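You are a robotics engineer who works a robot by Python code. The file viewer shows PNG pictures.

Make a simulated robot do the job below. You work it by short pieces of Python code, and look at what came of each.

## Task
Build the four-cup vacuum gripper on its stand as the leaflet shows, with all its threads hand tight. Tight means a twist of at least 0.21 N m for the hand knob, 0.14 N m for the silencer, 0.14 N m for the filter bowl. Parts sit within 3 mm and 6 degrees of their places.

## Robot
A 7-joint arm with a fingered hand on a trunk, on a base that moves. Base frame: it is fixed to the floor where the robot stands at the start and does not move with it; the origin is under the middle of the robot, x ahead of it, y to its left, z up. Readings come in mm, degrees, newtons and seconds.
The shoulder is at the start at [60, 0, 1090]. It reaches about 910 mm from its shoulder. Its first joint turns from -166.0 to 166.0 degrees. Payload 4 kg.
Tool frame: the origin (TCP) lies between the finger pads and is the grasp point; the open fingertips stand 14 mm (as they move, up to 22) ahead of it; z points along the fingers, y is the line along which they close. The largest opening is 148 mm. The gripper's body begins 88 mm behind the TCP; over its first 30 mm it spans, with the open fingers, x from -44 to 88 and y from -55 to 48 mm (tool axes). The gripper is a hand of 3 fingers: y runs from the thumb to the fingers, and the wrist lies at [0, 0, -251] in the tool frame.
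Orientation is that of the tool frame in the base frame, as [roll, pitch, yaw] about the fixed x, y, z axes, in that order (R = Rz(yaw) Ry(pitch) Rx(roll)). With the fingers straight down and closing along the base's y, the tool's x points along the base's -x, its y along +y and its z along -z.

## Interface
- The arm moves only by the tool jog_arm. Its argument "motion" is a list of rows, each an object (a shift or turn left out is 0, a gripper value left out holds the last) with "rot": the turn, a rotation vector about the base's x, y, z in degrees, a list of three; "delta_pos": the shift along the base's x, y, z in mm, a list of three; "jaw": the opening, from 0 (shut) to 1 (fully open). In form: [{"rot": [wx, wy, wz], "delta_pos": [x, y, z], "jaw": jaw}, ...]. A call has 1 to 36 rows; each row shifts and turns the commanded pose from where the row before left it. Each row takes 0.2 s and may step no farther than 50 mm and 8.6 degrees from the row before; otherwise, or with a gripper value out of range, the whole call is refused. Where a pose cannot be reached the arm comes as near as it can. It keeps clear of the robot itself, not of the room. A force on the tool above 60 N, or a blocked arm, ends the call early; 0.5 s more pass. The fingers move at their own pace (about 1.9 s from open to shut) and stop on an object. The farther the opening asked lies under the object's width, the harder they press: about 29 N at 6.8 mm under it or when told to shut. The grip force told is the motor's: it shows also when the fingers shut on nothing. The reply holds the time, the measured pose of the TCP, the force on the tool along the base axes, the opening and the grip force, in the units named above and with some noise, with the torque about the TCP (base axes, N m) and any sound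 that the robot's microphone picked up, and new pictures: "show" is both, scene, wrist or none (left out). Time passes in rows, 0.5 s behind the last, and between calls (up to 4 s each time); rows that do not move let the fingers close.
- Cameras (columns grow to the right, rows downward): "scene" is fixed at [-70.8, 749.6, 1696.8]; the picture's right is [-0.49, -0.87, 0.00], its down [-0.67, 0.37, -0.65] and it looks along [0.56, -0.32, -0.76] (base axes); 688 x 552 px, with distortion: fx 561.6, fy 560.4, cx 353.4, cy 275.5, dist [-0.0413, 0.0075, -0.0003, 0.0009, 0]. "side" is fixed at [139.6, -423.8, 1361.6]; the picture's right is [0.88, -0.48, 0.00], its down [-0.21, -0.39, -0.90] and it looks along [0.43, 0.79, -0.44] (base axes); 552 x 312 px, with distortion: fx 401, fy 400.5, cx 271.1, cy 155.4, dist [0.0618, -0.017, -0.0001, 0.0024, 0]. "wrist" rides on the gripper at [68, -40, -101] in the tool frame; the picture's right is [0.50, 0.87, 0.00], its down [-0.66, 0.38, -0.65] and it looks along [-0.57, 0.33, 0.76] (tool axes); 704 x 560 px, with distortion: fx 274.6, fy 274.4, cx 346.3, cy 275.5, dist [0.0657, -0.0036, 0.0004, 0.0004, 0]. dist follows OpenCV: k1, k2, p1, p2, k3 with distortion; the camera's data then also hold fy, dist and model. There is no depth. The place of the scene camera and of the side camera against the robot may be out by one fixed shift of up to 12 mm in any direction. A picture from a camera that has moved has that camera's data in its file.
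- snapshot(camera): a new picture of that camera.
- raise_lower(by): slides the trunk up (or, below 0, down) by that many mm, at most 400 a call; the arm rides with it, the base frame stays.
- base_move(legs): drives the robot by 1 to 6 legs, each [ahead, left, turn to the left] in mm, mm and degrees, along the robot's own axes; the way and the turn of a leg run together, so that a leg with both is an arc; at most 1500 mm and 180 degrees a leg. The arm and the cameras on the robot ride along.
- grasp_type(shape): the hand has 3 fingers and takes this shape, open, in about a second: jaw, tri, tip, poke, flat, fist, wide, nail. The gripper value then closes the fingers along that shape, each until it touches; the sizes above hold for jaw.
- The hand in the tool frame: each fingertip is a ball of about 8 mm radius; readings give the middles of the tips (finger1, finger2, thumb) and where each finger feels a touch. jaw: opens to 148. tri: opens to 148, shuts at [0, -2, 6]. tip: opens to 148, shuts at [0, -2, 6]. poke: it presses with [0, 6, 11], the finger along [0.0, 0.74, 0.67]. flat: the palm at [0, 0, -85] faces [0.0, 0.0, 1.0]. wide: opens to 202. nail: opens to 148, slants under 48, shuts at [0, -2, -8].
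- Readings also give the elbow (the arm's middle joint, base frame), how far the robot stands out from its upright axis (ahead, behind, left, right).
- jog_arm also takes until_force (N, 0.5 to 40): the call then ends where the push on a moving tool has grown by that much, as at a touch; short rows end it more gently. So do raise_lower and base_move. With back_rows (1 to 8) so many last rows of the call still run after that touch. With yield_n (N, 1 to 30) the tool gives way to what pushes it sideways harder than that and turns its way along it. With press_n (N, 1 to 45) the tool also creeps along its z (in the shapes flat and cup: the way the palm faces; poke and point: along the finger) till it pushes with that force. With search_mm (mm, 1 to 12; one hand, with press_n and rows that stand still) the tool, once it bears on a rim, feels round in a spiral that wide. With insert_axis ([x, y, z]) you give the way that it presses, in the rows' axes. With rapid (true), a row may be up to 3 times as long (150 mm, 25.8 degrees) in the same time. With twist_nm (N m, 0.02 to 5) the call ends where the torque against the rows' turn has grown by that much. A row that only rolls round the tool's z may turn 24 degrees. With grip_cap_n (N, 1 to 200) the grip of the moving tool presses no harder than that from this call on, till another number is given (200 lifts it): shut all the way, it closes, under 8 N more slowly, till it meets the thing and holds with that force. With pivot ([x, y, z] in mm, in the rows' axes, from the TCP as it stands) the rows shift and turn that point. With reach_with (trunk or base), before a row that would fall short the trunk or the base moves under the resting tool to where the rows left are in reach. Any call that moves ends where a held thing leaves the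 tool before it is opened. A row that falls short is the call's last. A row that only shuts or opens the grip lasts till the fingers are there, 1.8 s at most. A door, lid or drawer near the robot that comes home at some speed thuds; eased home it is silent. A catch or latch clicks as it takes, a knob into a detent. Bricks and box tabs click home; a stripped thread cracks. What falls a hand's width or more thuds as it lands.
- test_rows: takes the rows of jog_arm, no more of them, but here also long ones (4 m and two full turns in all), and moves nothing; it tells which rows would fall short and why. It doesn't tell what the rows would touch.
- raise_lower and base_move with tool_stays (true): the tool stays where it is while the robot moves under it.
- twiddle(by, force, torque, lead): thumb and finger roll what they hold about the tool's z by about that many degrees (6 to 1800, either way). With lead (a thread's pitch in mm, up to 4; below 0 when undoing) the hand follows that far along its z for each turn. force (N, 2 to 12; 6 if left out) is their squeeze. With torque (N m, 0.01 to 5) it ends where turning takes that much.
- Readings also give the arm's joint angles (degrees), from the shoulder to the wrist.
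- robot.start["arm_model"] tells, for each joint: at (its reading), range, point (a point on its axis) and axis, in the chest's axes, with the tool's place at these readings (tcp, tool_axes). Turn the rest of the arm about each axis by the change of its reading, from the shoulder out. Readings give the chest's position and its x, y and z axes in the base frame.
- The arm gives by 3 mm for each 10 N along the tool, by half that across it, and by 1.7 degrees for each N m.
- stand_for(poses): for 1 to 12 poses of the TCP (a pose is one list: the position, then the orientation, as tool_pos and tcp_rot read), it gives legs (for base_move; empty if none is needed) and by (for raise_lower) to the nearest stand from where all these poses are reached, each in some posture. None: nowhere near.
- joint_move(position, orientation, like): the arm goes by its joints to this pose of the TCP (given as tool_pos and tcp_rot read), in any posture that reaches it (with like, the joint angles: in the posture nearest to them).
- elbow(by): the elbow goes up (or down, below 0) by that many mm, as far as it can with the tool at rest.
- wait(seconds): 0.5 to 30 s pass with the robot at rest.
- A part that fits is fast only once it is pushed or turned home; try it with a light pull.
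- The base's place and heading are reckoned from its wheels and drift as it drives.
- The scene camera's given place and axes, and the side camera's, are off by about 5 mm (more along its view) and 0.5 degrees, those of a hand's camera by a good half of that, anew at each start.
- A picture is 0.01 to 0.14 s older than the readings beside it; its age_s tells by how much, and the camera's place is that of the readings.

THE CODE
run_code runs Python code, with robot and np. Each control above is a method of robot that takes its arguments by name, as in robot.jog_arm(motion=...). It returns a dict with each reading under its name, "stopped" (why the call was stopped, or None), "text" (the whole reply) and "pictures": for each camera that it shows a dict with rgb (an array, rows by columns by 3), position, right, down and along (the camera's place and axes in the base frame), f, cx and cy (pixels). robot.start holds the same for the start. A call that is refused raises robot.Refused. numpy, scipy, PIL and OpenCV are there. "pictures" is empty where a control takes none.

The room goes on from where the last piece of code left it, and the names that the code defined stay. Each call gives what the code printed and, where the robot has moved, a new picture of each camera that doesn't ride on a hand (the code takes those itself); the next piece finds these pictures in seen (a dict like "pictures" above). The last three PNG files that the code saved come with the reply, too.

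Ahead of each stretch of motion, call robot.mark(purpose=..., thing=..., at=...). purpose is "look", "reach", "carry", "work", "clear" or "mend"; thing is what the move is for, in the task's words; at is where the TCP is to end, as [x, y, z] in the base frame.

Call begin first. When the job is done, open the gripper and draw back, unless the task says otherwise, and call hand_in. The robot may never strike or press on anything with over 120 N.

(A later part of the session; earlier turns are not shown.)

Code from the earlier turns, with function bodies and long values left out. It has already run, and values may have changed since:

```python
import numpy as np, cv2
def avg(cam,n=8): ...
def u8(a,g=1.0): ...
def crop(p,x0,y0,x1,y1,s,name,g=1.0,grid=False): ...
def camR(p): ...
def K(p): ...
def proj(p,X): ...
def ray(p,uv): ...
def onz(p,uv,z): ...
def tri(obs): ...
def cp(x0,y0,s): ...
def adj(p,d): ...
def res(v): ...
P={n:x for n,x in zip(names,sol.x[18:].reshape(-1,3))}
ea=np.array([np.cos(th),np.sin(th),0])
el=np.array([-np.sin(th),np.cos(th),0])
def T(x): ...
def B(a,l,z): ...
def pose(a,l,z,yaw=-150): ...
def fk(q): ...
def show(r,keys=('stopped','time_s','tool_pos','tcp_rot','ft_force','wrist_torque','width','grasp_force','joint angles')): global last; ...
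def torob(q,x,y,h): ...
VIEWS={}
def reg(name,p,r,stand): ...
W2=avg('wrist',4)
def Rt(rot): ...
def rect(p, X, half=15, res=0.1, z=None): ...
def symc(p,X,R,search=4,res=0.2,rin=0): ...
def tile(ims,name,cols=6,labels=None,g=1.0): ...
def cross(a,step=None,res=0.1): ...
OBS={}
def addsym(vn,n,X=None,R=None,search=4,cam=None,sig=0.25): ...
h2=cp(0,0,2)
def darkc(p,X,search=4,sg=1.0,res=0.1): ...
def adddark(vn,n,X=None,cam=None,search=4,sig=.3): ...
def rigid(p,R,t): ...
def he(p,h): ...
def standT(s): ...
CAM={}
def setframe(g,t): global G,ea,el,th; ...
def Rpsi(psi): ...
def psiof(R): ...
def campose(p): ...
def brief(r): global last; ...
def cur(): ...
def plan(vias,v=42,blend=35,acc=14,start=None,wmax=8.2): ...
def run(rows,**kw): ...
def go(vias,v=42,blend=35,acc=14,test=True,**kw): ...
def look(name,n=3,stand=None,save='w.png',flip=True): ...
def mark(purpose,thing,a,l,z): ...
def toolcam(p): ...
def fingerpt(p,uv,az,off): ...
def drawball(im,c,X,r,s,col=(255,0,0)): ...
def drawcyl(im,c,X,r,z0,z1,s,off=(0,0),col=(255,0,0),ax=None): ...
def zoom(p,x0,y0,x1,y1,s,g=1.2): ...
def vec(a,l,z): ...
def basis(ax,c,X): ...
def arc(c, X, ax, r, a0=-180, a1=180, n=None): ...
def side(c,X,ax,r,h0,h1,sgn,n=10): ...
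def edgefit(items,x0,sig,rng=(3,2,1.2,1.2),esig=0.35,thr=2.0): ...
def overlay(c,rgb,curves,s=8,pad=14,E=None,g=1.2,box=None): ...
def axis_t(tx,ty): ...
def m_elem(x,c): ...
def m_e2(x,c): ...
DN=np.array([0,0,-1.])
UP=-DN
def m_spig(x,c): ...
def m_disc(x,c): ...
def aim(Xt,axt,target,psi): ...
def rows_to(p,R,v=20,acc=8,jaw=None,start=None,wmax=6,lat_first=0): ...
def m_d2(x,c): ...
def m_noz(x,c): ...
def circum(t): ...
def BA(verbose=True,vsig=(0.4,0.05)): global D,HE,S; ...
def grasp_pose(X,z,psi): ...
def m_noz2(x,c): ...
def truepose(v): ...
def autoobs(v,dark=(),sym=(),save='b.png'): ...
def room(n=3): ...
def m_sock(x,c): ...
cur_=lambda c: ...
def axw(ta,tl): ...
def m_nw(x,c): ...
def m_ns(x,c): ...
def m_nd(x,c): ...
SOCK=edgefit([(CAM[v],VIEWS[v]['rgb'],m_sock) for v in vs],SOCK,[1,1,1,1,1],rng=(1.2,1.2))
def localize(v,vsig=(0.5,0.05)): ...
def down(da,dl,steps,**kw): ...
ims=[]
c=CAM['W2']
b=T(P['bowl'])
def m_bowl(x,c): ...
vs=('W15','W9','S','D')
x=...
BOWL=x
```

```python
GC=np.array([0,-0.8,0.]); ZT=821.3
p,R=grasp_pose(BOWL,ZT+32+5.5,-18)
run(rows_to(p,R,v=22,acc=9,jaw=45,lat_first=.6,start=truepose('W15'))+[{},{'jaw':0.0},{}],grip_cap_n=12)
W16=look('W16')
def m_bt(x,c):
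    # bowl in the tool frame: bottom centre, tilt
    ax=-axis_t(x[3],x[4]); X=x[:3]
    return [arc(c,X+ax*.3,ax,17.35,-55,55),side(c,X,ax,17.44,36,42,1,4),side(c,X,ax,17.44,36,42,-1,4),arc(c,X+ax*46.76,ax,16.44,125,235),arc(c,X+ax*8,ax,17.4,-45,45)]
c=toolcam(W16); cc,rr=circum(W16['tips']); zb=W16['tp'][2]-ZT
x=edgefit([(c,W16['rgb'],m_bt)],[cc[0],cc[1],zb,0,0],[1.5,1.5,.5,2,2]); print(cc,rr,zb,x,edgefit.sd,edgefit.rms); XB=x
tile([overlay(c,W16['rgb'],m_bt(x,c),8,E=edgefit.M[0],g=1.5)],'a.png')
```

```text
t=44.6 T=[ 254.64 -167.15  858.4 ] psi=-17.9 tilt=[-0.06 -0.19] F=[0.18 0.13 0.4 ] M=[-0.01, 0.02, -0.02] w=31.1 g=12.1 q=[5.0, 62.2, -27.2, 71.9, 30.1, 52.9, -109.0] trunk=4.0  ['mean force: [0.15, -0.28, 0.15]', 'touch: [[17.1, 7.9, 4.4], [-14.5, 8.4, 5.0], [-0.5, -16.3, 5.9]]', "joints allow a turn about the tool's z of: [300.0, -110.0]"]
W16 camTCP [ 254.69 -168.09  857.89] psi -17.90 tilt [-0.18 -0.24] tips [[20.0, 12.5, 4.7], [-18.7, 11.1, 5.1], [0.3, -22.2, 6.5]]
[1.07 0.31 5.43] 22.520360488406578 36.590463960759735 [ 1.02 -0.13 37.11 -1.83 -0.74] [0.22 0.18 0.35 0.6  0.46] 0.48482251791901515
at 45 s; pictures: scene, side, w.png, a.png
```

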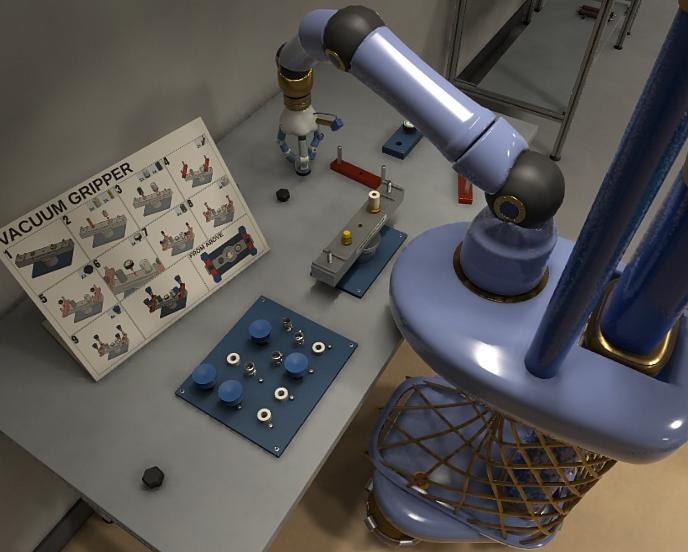

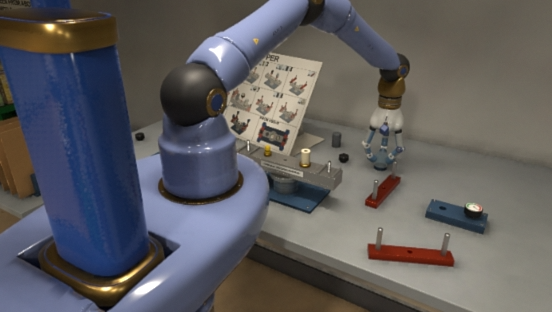

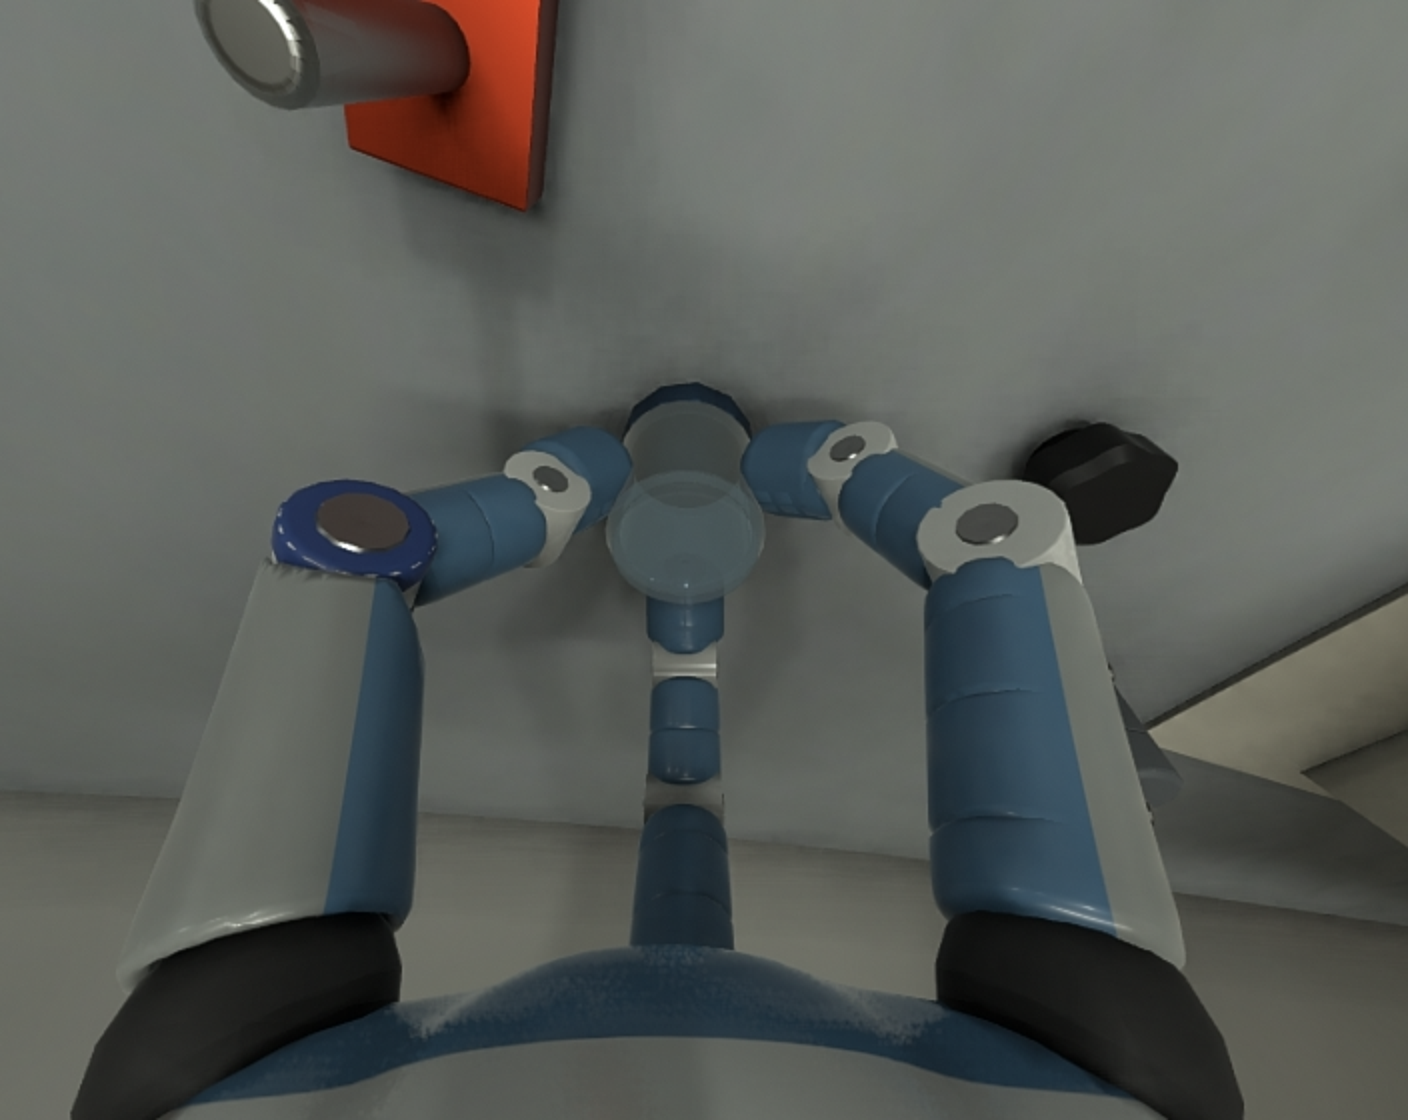

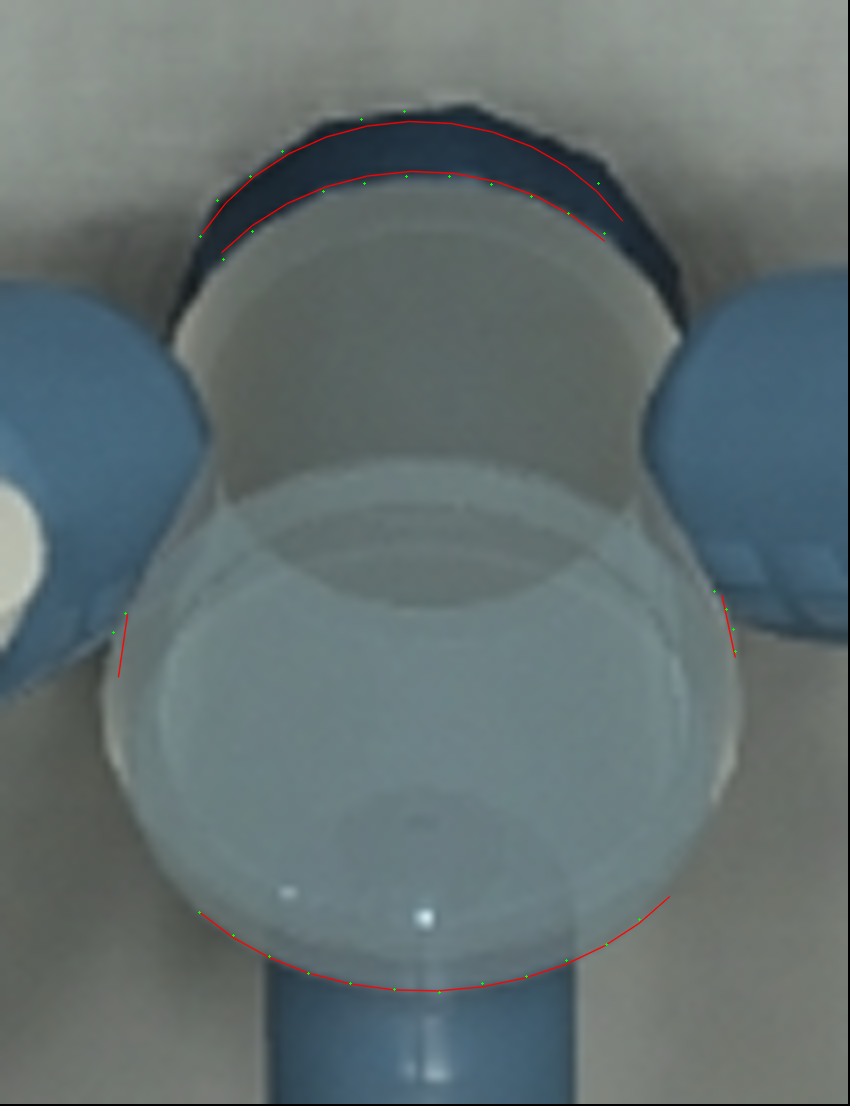

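```python
vs=('W1','W2','W6','W12','W13')
def m_disc3(x,c): return [arc(c,np.r_[x[:2],x[2]],UP,x[3],-70,70)]
x=edgefit([(CAM[v],VIEWS[v]['rgb'],m_disc) for v in ('W1','W2','W6')]+[(CAM[v],VIEWS[v]['rgb'],lambda x,c:m_disc(x,c)[1:]) for v in ('W7','W8','W12','W13')],np.r_[P['spig'][:2],919.3,14.1,914,932,3.5],[2,2,1,1,.3,2,1],rng=(2,1.2)); print(T(x[:3]),x[3:],edgefit.sd,edgefit.rms); DISC=x
s=T(DISC[:3]); q=T(W16['tp'])
mark('carry','filter bowl',s[0],s[1],956)
go([(q[0],q[1],945,-18),(s[0]+45,s[1]-20,1020,-10),(s[0]+1,s[1],1005,-8)],blend=[60,30])
W17=look('W17')
autoobs('W17',['ps1','ps2','ts1'],[]); localize('W17')
```

```text
[ -2.76 -52.48 919.56] [ 14.11 913.96 932.     3.5 ] [0.05 0.03 0.24 0.04 0.16 2.   1.  ] 0.3603413222669067
t=47.5 T=[  -4.7   -53.21 1007.7 ] psi=-8.4 tilt=[-0.03 -0.2 ] F=[-0.19 -0.35 -0.9 ] M=[0.01, 0.05, 0.01] w=31.0 g=12.0 q=[-21.3, 4.9, -38.6, 136.5, 4.6, 39.7, -101.5] trunk=4.0  ['touch: [[17.6, 7.7, 5.1], [-15.5, 6.5, 5.2], [-0.1, -17.1, 5.6]]', "joints allow a turn about the tool's z of: [340.0, -70.0]"]
W17 camTCP [  -5.51  -52.19 1008.35] psi -8.25 tilt [ 0.09 -0.13] tips [[20.0, 12.5, 4.7], [-18.7, 11.1, 5.1], [0.3, -22.2, 6.5]]
loc W17 [ 0.22 -0.07 -0.45 -0.02 -0.02 -0.01] max res 0.4
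at 47 s; pictures: scene, side, w.png, b.png
```

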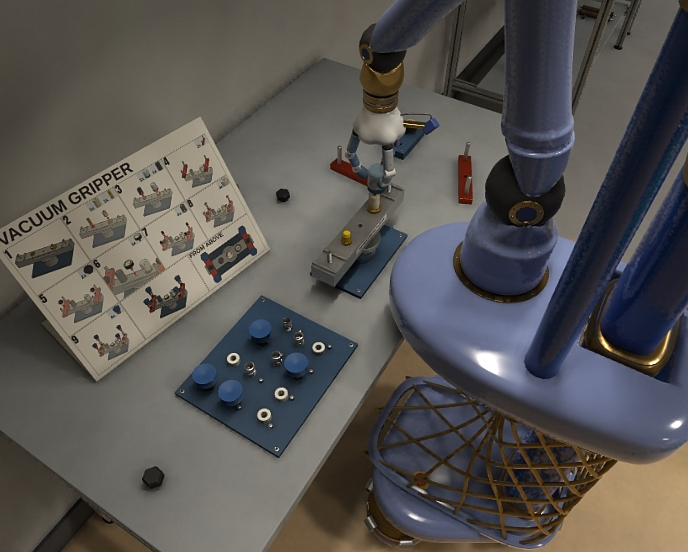

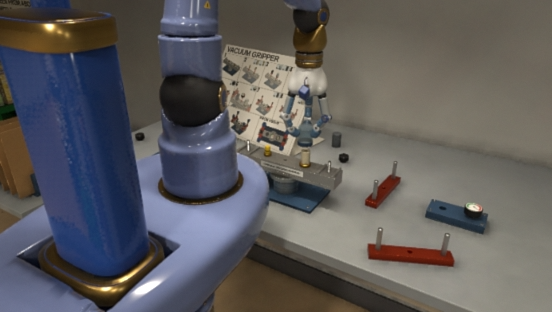

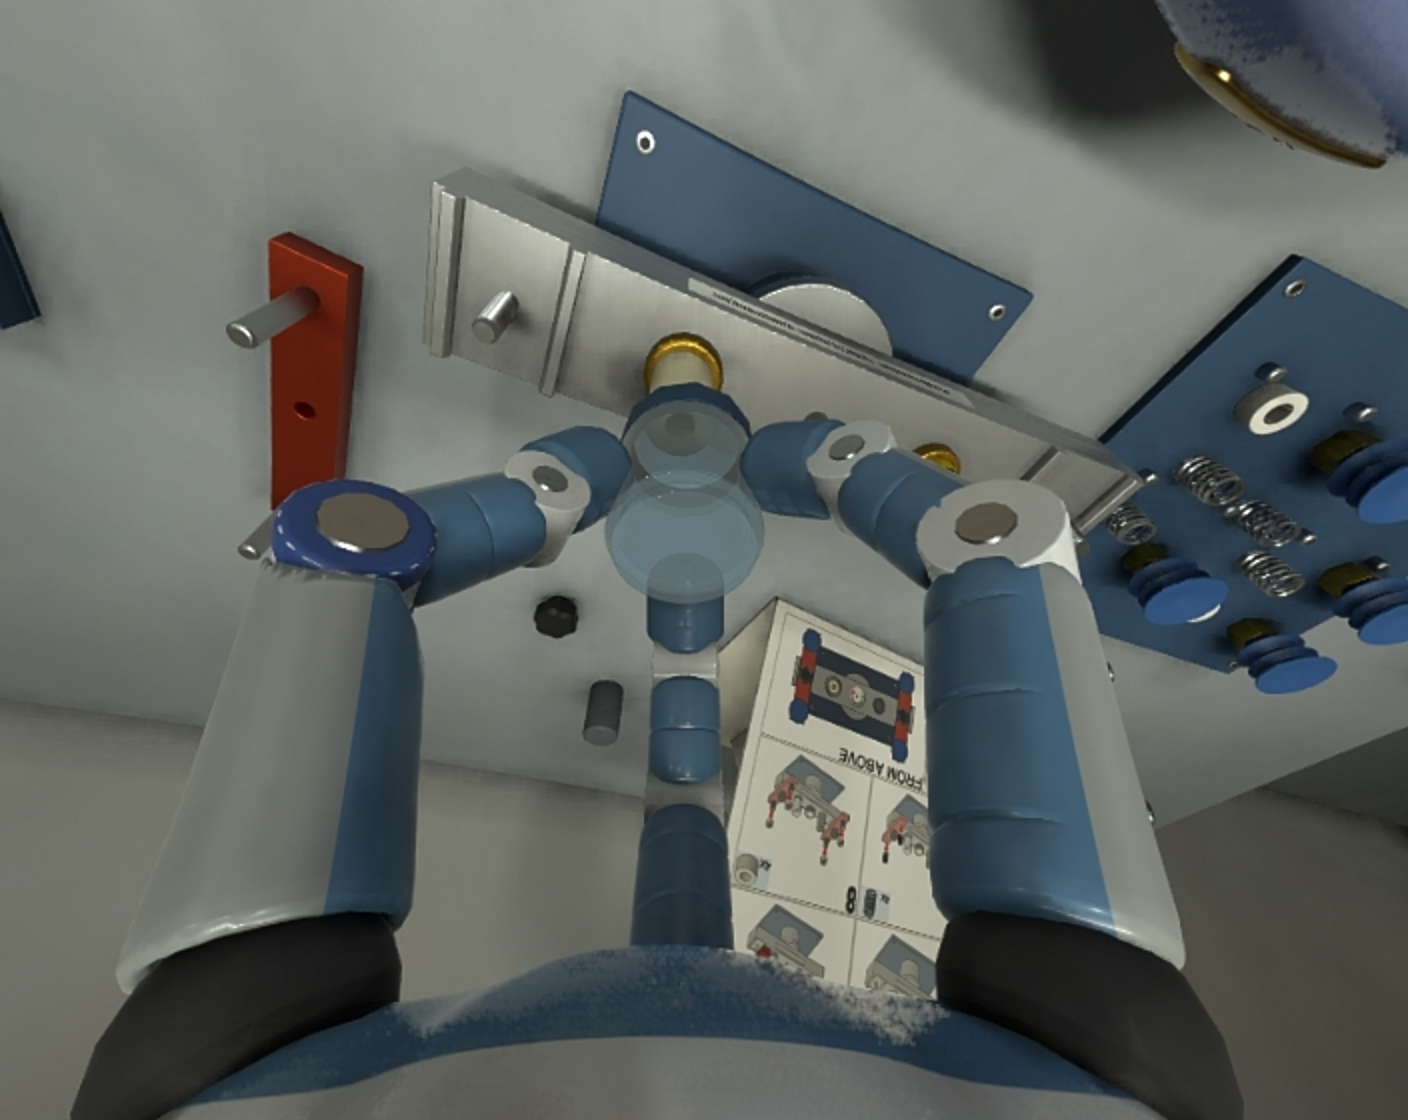

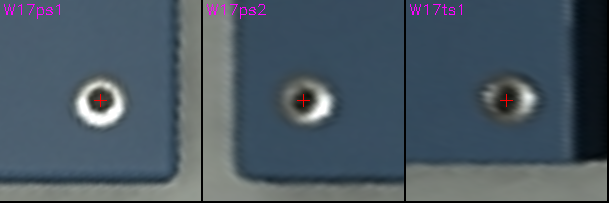

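```python
def poly(c,X,ax,R,n,ph,a0,a1,ref=None):
    ax,u,w,_=basis(ax,c,X); t=np.radians(np.linspace(a0,a1,int((a1-a0)/4)))
    k=2*np.pi/n; r=R*np.cos(k/2)/np.cos((t-np.radians(ph))%k-k/2)
    return X+r[:,None]*(np.cos(t)[:,None]*u+np.sin(t)[:,None]*w)
def m_bt2(x,c):
    ax=-axis_t(x[3],x[4]); X=x[:3]
    return [poly(c,X,ax,x[6],12,x[5],-60,60),side(c,X,ax,x[7],39,43,1,4),side(c,X,ax,x[7],39,43,-1,4),arc(c,X+ax*x[8],ax,x[7]-1,130,230),arc(c,X+ax*8,ax,x[7],-45,45)]
c=toolcam(W16); best=None
for ph in (-10,0,10):
    x=edgefit([(c,W16['rgb'],m_bt2)],[1.1,.3,36.6,0,0,ph,18.2,17.5,46.8],[.4,.4,.3,.3,.3,8,1,.5,1],rng=(2,1.5,1.2))
    if best is None or edgefit.rms<best[0]: best=(edgefit.rms,x,edgefit.M[0])
print(best[:2]); x16=best[1]
ims=[overlay(c,W16['rgb'],m_bt2(x16,c),7,E=best[2],g=1.5,pad=6)]
def fitbowl(p,x0):
    c=toolcam(p); x=edgefit([(c,p['rgb'],m_bt2)],x0,[1,1,.3,2,2,5,.01,.01,.01],rng=(2,1.2,1.2)); print(x,edgefit.rms)
    return x,overlay(c,p['rgb'],m_bt2(x,c),7,E=edgefit.M[0],g=1.3,pad=6)
XB,im=fitbowl(W17,x16); tile(ims+[im],'a.png')
p,R=aim(XB[:3],axis_t(XB[3],XB[4]),np.r_[DISC[:2],925],-8)
run(rows_to(p,R,v=12,acc=6,start=truepose('W17'),lat_first=.3))
W18=look('W18'); autoobs('W18',['ps1','ps2'],[],save=None); localize('W18')
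XB,im=fitbowl(W18,XB); tp,R=truepose('W18'); a_=R@axis_t(XB[3],XB[4])
print('off',T(tp+R@XB[:3])-T(DISC[:3]),np.degrees([a_@ea,a_@el]))
y=edgefit([(CAM['W18'],W18['rgb'],m_disc3)],np.r_[DISC[:2],914,14.1],[1,1,.01,.01],rng=(1.5,1.2)); print('disc here',T(y[:3]))
tile([im],'b.png')
```

```text
(np.float64(0.256496884386155), array([ 1.29,  0.78, 36.55, -0.21,  0.36, 23.32, 18.95, 17.9 , 44.98]))
[ 1.34  0.62 36.18 -0.59  0.69 23.79 18.95 17.9  44.98] 0.2947803988439755
t=49.1 T=[  2.35 -53.66 959.2 ] psi=-7.8 tilt=[-0.87 -0.49] F=[ 0.7   0.65 -1.1 ] M=[0.02, 0.03, -0.01] w=31.0 g=11.9 q=[-16.3, 15.1, -34.3, 137.2, 14.7, 31.8, -110.8] trunk=4.0  ['touch: [[15.8, 8.5, 5.5], [-15.4, 6.6, 4.9], [-0.3, -17.4, 6.2]]', "joints allow a turn about the tool's z of: [340.0, -70.0]"]
W18 camTCP [  2.34 -53.06 959.73] psi -7.93 tilt [-0.83 -0.44] tips [[20.0, 12.5, 4.7], [-18.7, 11.1, 5.1], [0.3, -22.2, 6.5]]
loc W18 [-0.23 -0.46 -0.49 -0.02  0.01 -0.01] max res 0.5
[ 1.22  0.55 36.27 -0.34  0.76 23.26 18.95 17.89 44.98] 0.3047531513819501
off [ 2.99 -0.49  3.39] [-0.41  0.25]
disc here [ -2.95 -52.58 914.  ]
at 49 s; pictures: scene, side, a.png, w.png, b.png
```

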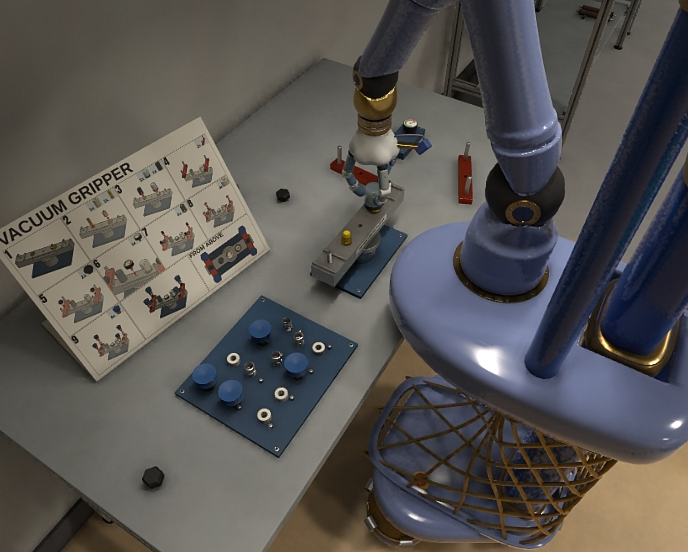

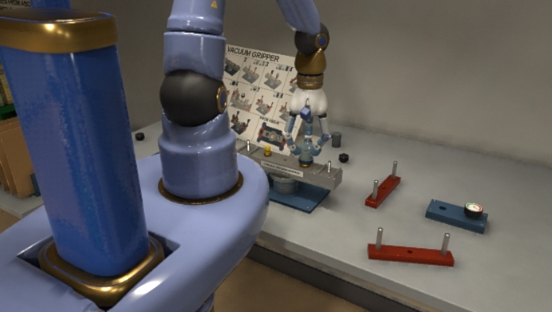

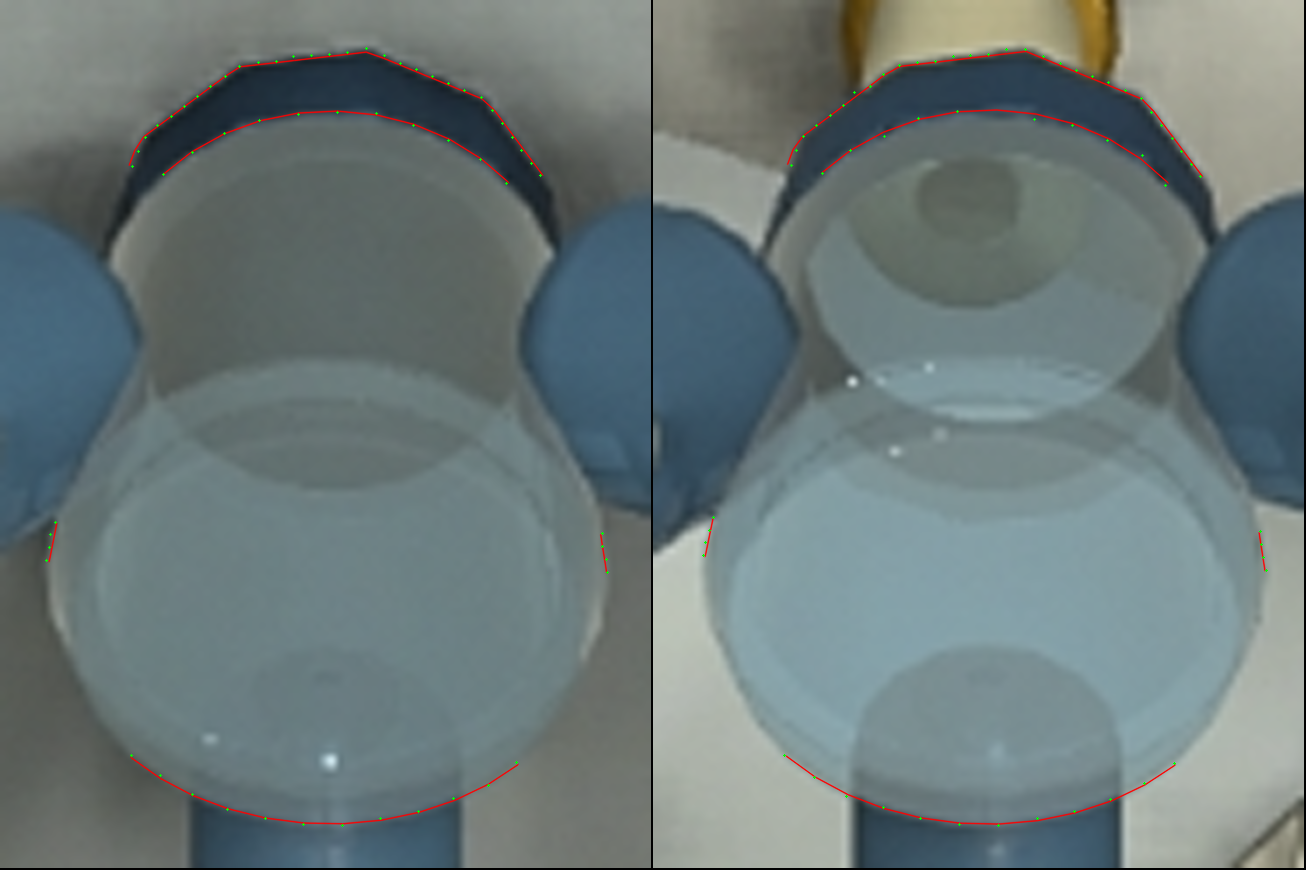

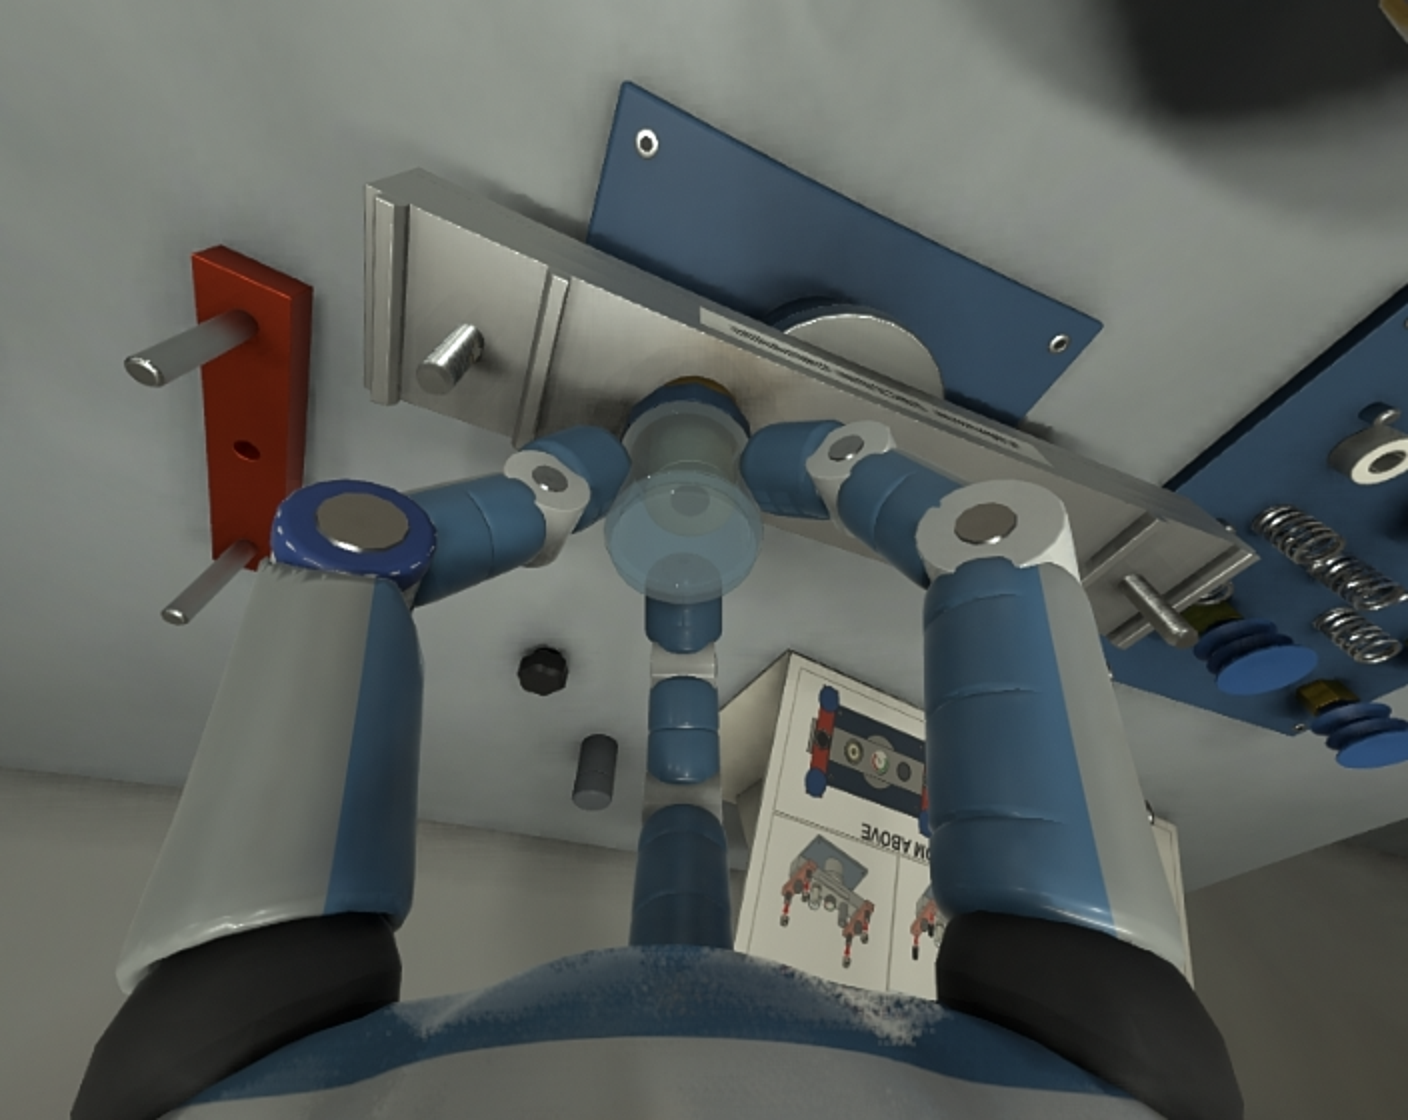

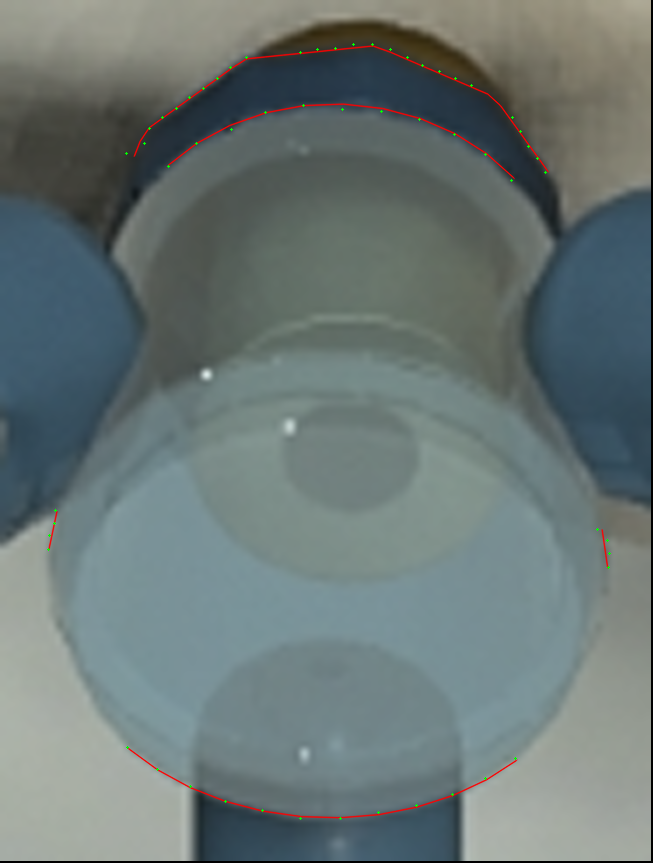

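```python
run([{'delta_pos':vec(-1.4,0.25,-0.3)},{'delta_pos':vec(-1.3,0.2,-0.3)}])
W19=look('W19',save=None); autoobs('W19',['ps1','ps2'],[],save=None); localize('W19')
XB,im=fitbowl(W19,XB); tp,R=truepose('W19'); a_=R@axis_t(XB[3],XB[4])
print('off',T(tp+R@XB[:3])-T(DISC[:3]),np.degrees([a_@ea,a_@el]))
tile([im],'b.png')
```

```text
t=49.8 T=[ -1.59 -52.52 958.  ] psi=-7.8 tilt=[-0.87 -0.49] F=[-0.69 -0.42 -0.6 ] M=[-0.01, -0.01, 0.01] w=31.0 g=12.0 q=[-16.3, 14.7, -34.3, 137.9, 14.5, 31.4, -110.8] trunk=4.0  ['touch: [[16.7, 7.4, 4.5], [-15.1, 7.4, 4.9], [-0.3, -17.5, 5.5]]', "joints allow a turn about the tool's z of: [340.0, -70.0]"]
W19 camTCP [ -2.02 -53.64 958.68] psi -7.98 tilt [-0.82 -0.55] tips [[20.0, 12.5, 4.7], [-18.7, 11.1, 5.1], [0.3, -22.2, 6.5]]
loc W19 [ 0.09  0.74  0.01  0.02 -0.   -0.  ] max res 0.2
[ 1.34  0.51 36.67  0.53  0.65 23.92 18.95 17.89 44.98] 0.2681091299047611
off [-0.58 -0.19  2.5 ] [-1.24  0.18]
at 50 s; pictures: scene, side, b.png
```

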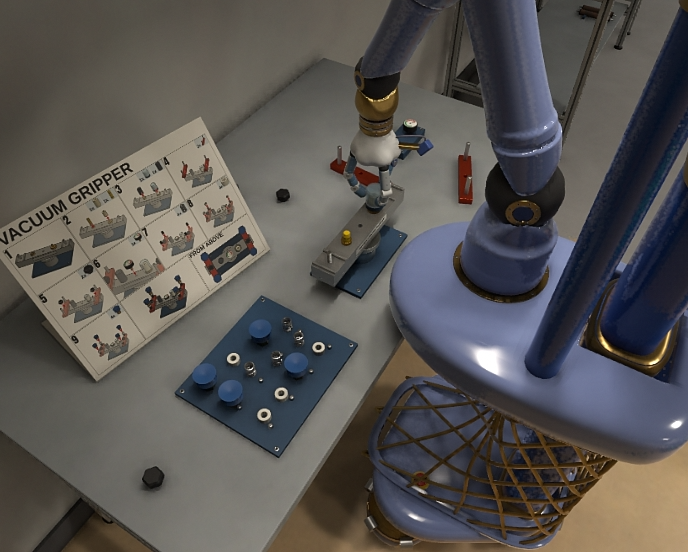

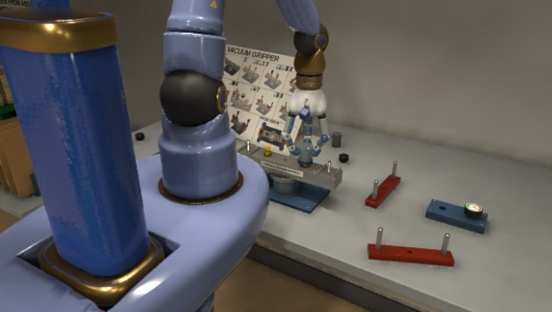

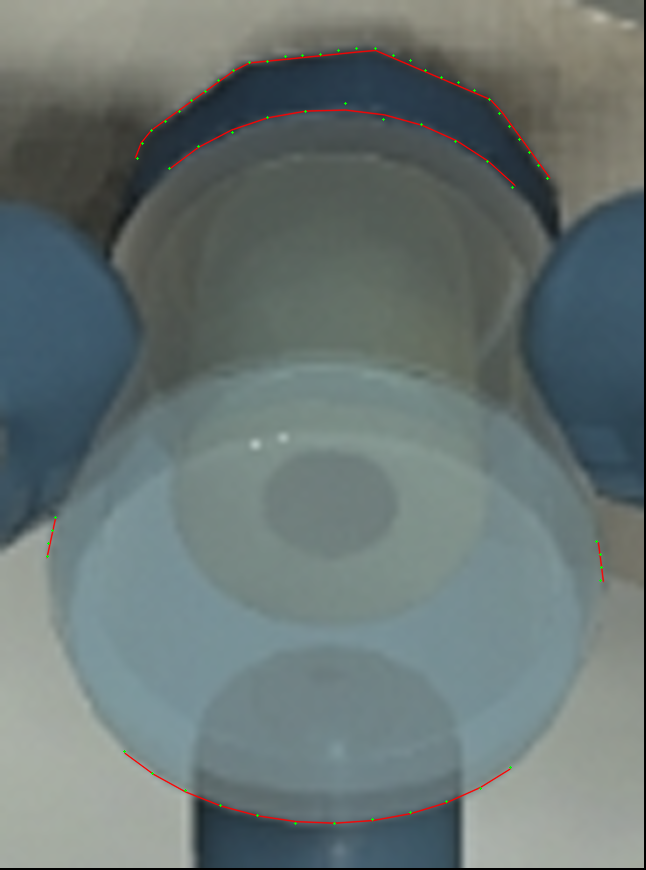

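```python
def tiltvec(ta,tl):
    # rotation vector (deg) that swings the downward axis toward ahead by ta and left by tl
    return [round(float(x),3) for x in np.cross(DN,ta*ea+tl*el)]
rows=[{'delta_pos':vec(-0.1,0,-1),'rot':tiltvec(0.8,0.3)}]+[{'delta_pos':vec(0,0,-1.2)}]*9
run(rows,until_force=4)
W20=look('W20'); autoobs('W20',['ps1','ps2'],[],save=None); localize('W20')
XB,im=fitbowl(W20,XB); tp,R=truepose('W20'); a_=R@axis_t(XB[3],XB[4])
print('off',T(tp+R@XB[:3])-T(DISC[:3]),np.degrees([a_@ea,a_@el]))
```

```text
t=51.3 T=[  0.29 -52.41 954.8 ] psi=-7.9 tilt=[-0.13 -0.18] F=[ 2.57  1.78 -2.1 ] M=[0.02, -0.06, 0.01] w=31.0 g=11.8 q=[-15.1, 14.9, -33.4, 138.6, 16.2, 29.9, -112.7] trunk=4.0 stopped in row 5: the force on the tool changed by as much as was asked; the commanded pose now lies on the row's line, as far along as the tool got ['touch: [[15.9, 7.9, 5.3], [-15.1, 6.7, 5.1], [-0.2, -16.4, 6.6]]', "joints allow a turn about the tool's z of: [340.0, -70.0]", "stopped in row 5: the force on the tool changed by as much as was asked; the commanded pose now lies on the row's line, as far along as the tool got"]
W20 camTCP [ -1.99 -51.28 953.88] psi -7.86 tilt [-0.17 -0.22] tips [[20.0, 12.5, 4.7], [-18.7, 11.1, 5.1], [0.3, -22.2, 6.5]]
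loc W20 [ 1.06 -0.08  0.42  0.01 -0.02 -0.02] max res 0.9
[ 0.88  0.29 36.83  0.39  0.15 23.65 18.95 17.89 44.98] 0.22490186133267984
off [ 0.78  0.86 -2.08] [-0.51 -0.01]
at 51 s; pictures: scene, side, w.png
```

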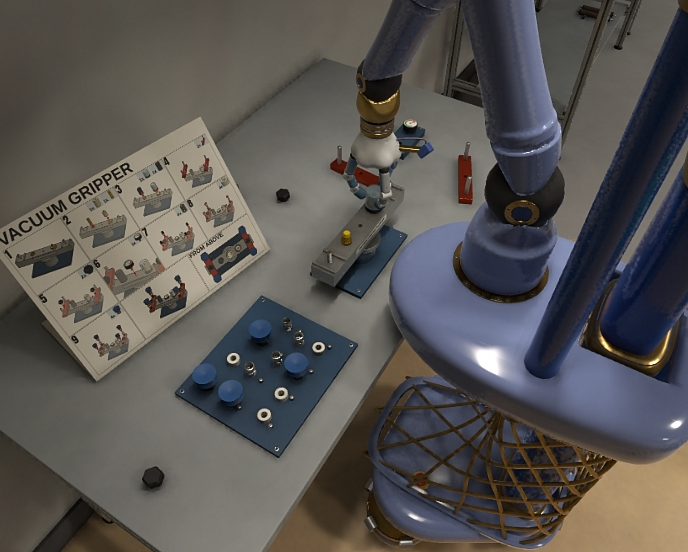

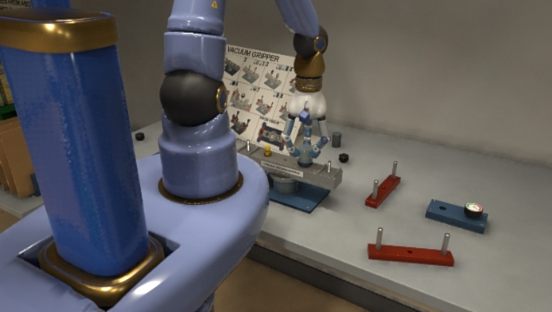

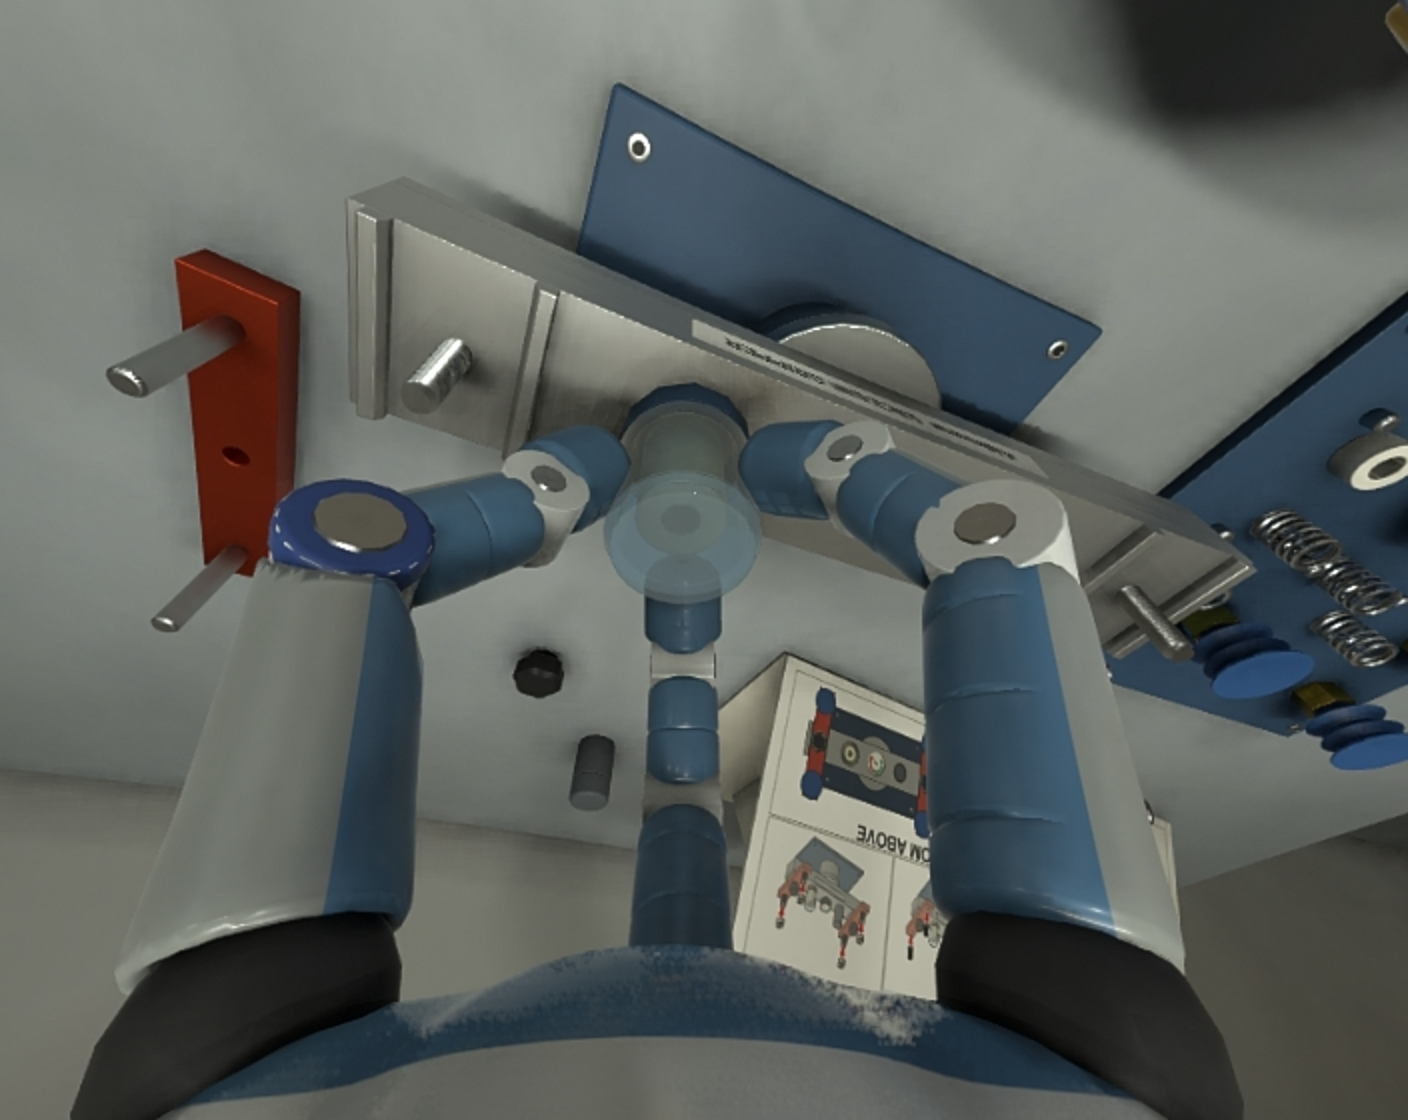

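```python
mark('work','filter bowl',-1.5,-51.5,951)
r=brief(robot.twiddle(by=360,force=8,torque=0.2,lead=1.5))
W21=look('W21'); autoobs('W21',['ps1','ps2'],[],save=None); localize('W21')
```

```text
t=70.2 T=[ -2.63 -52.75 954.  ] psi=172.0 tilt=[0.01 0.1 ] F=[ 0.02 -0.58  0.4 ] M=[0.0, 0.0, -0.02] w=41.6 g=0.1 q=[-39.3, 24.3, -61.7, 138.8, 38.8, 35.6, 45.6] trunk=4.0  ['mean force: [-0.09, -0.08, -0.29]', 'fingers rolled: 360.0', 'strokes: 3']
W21 camTCP [ -2.33 -52.24 953.06] psi 172.01 tilt [-0.02  0.11] tips [[24.0, 15.4, 5.8], [-23.7, 14.4, 6.2], [0.8, -27.6, 7.0]]
loc W21 [-0.18  0.74 -0.67  0.03  0.    0.  ] max res 8.0
at 70 s; pictures: scene, side, w.png
```

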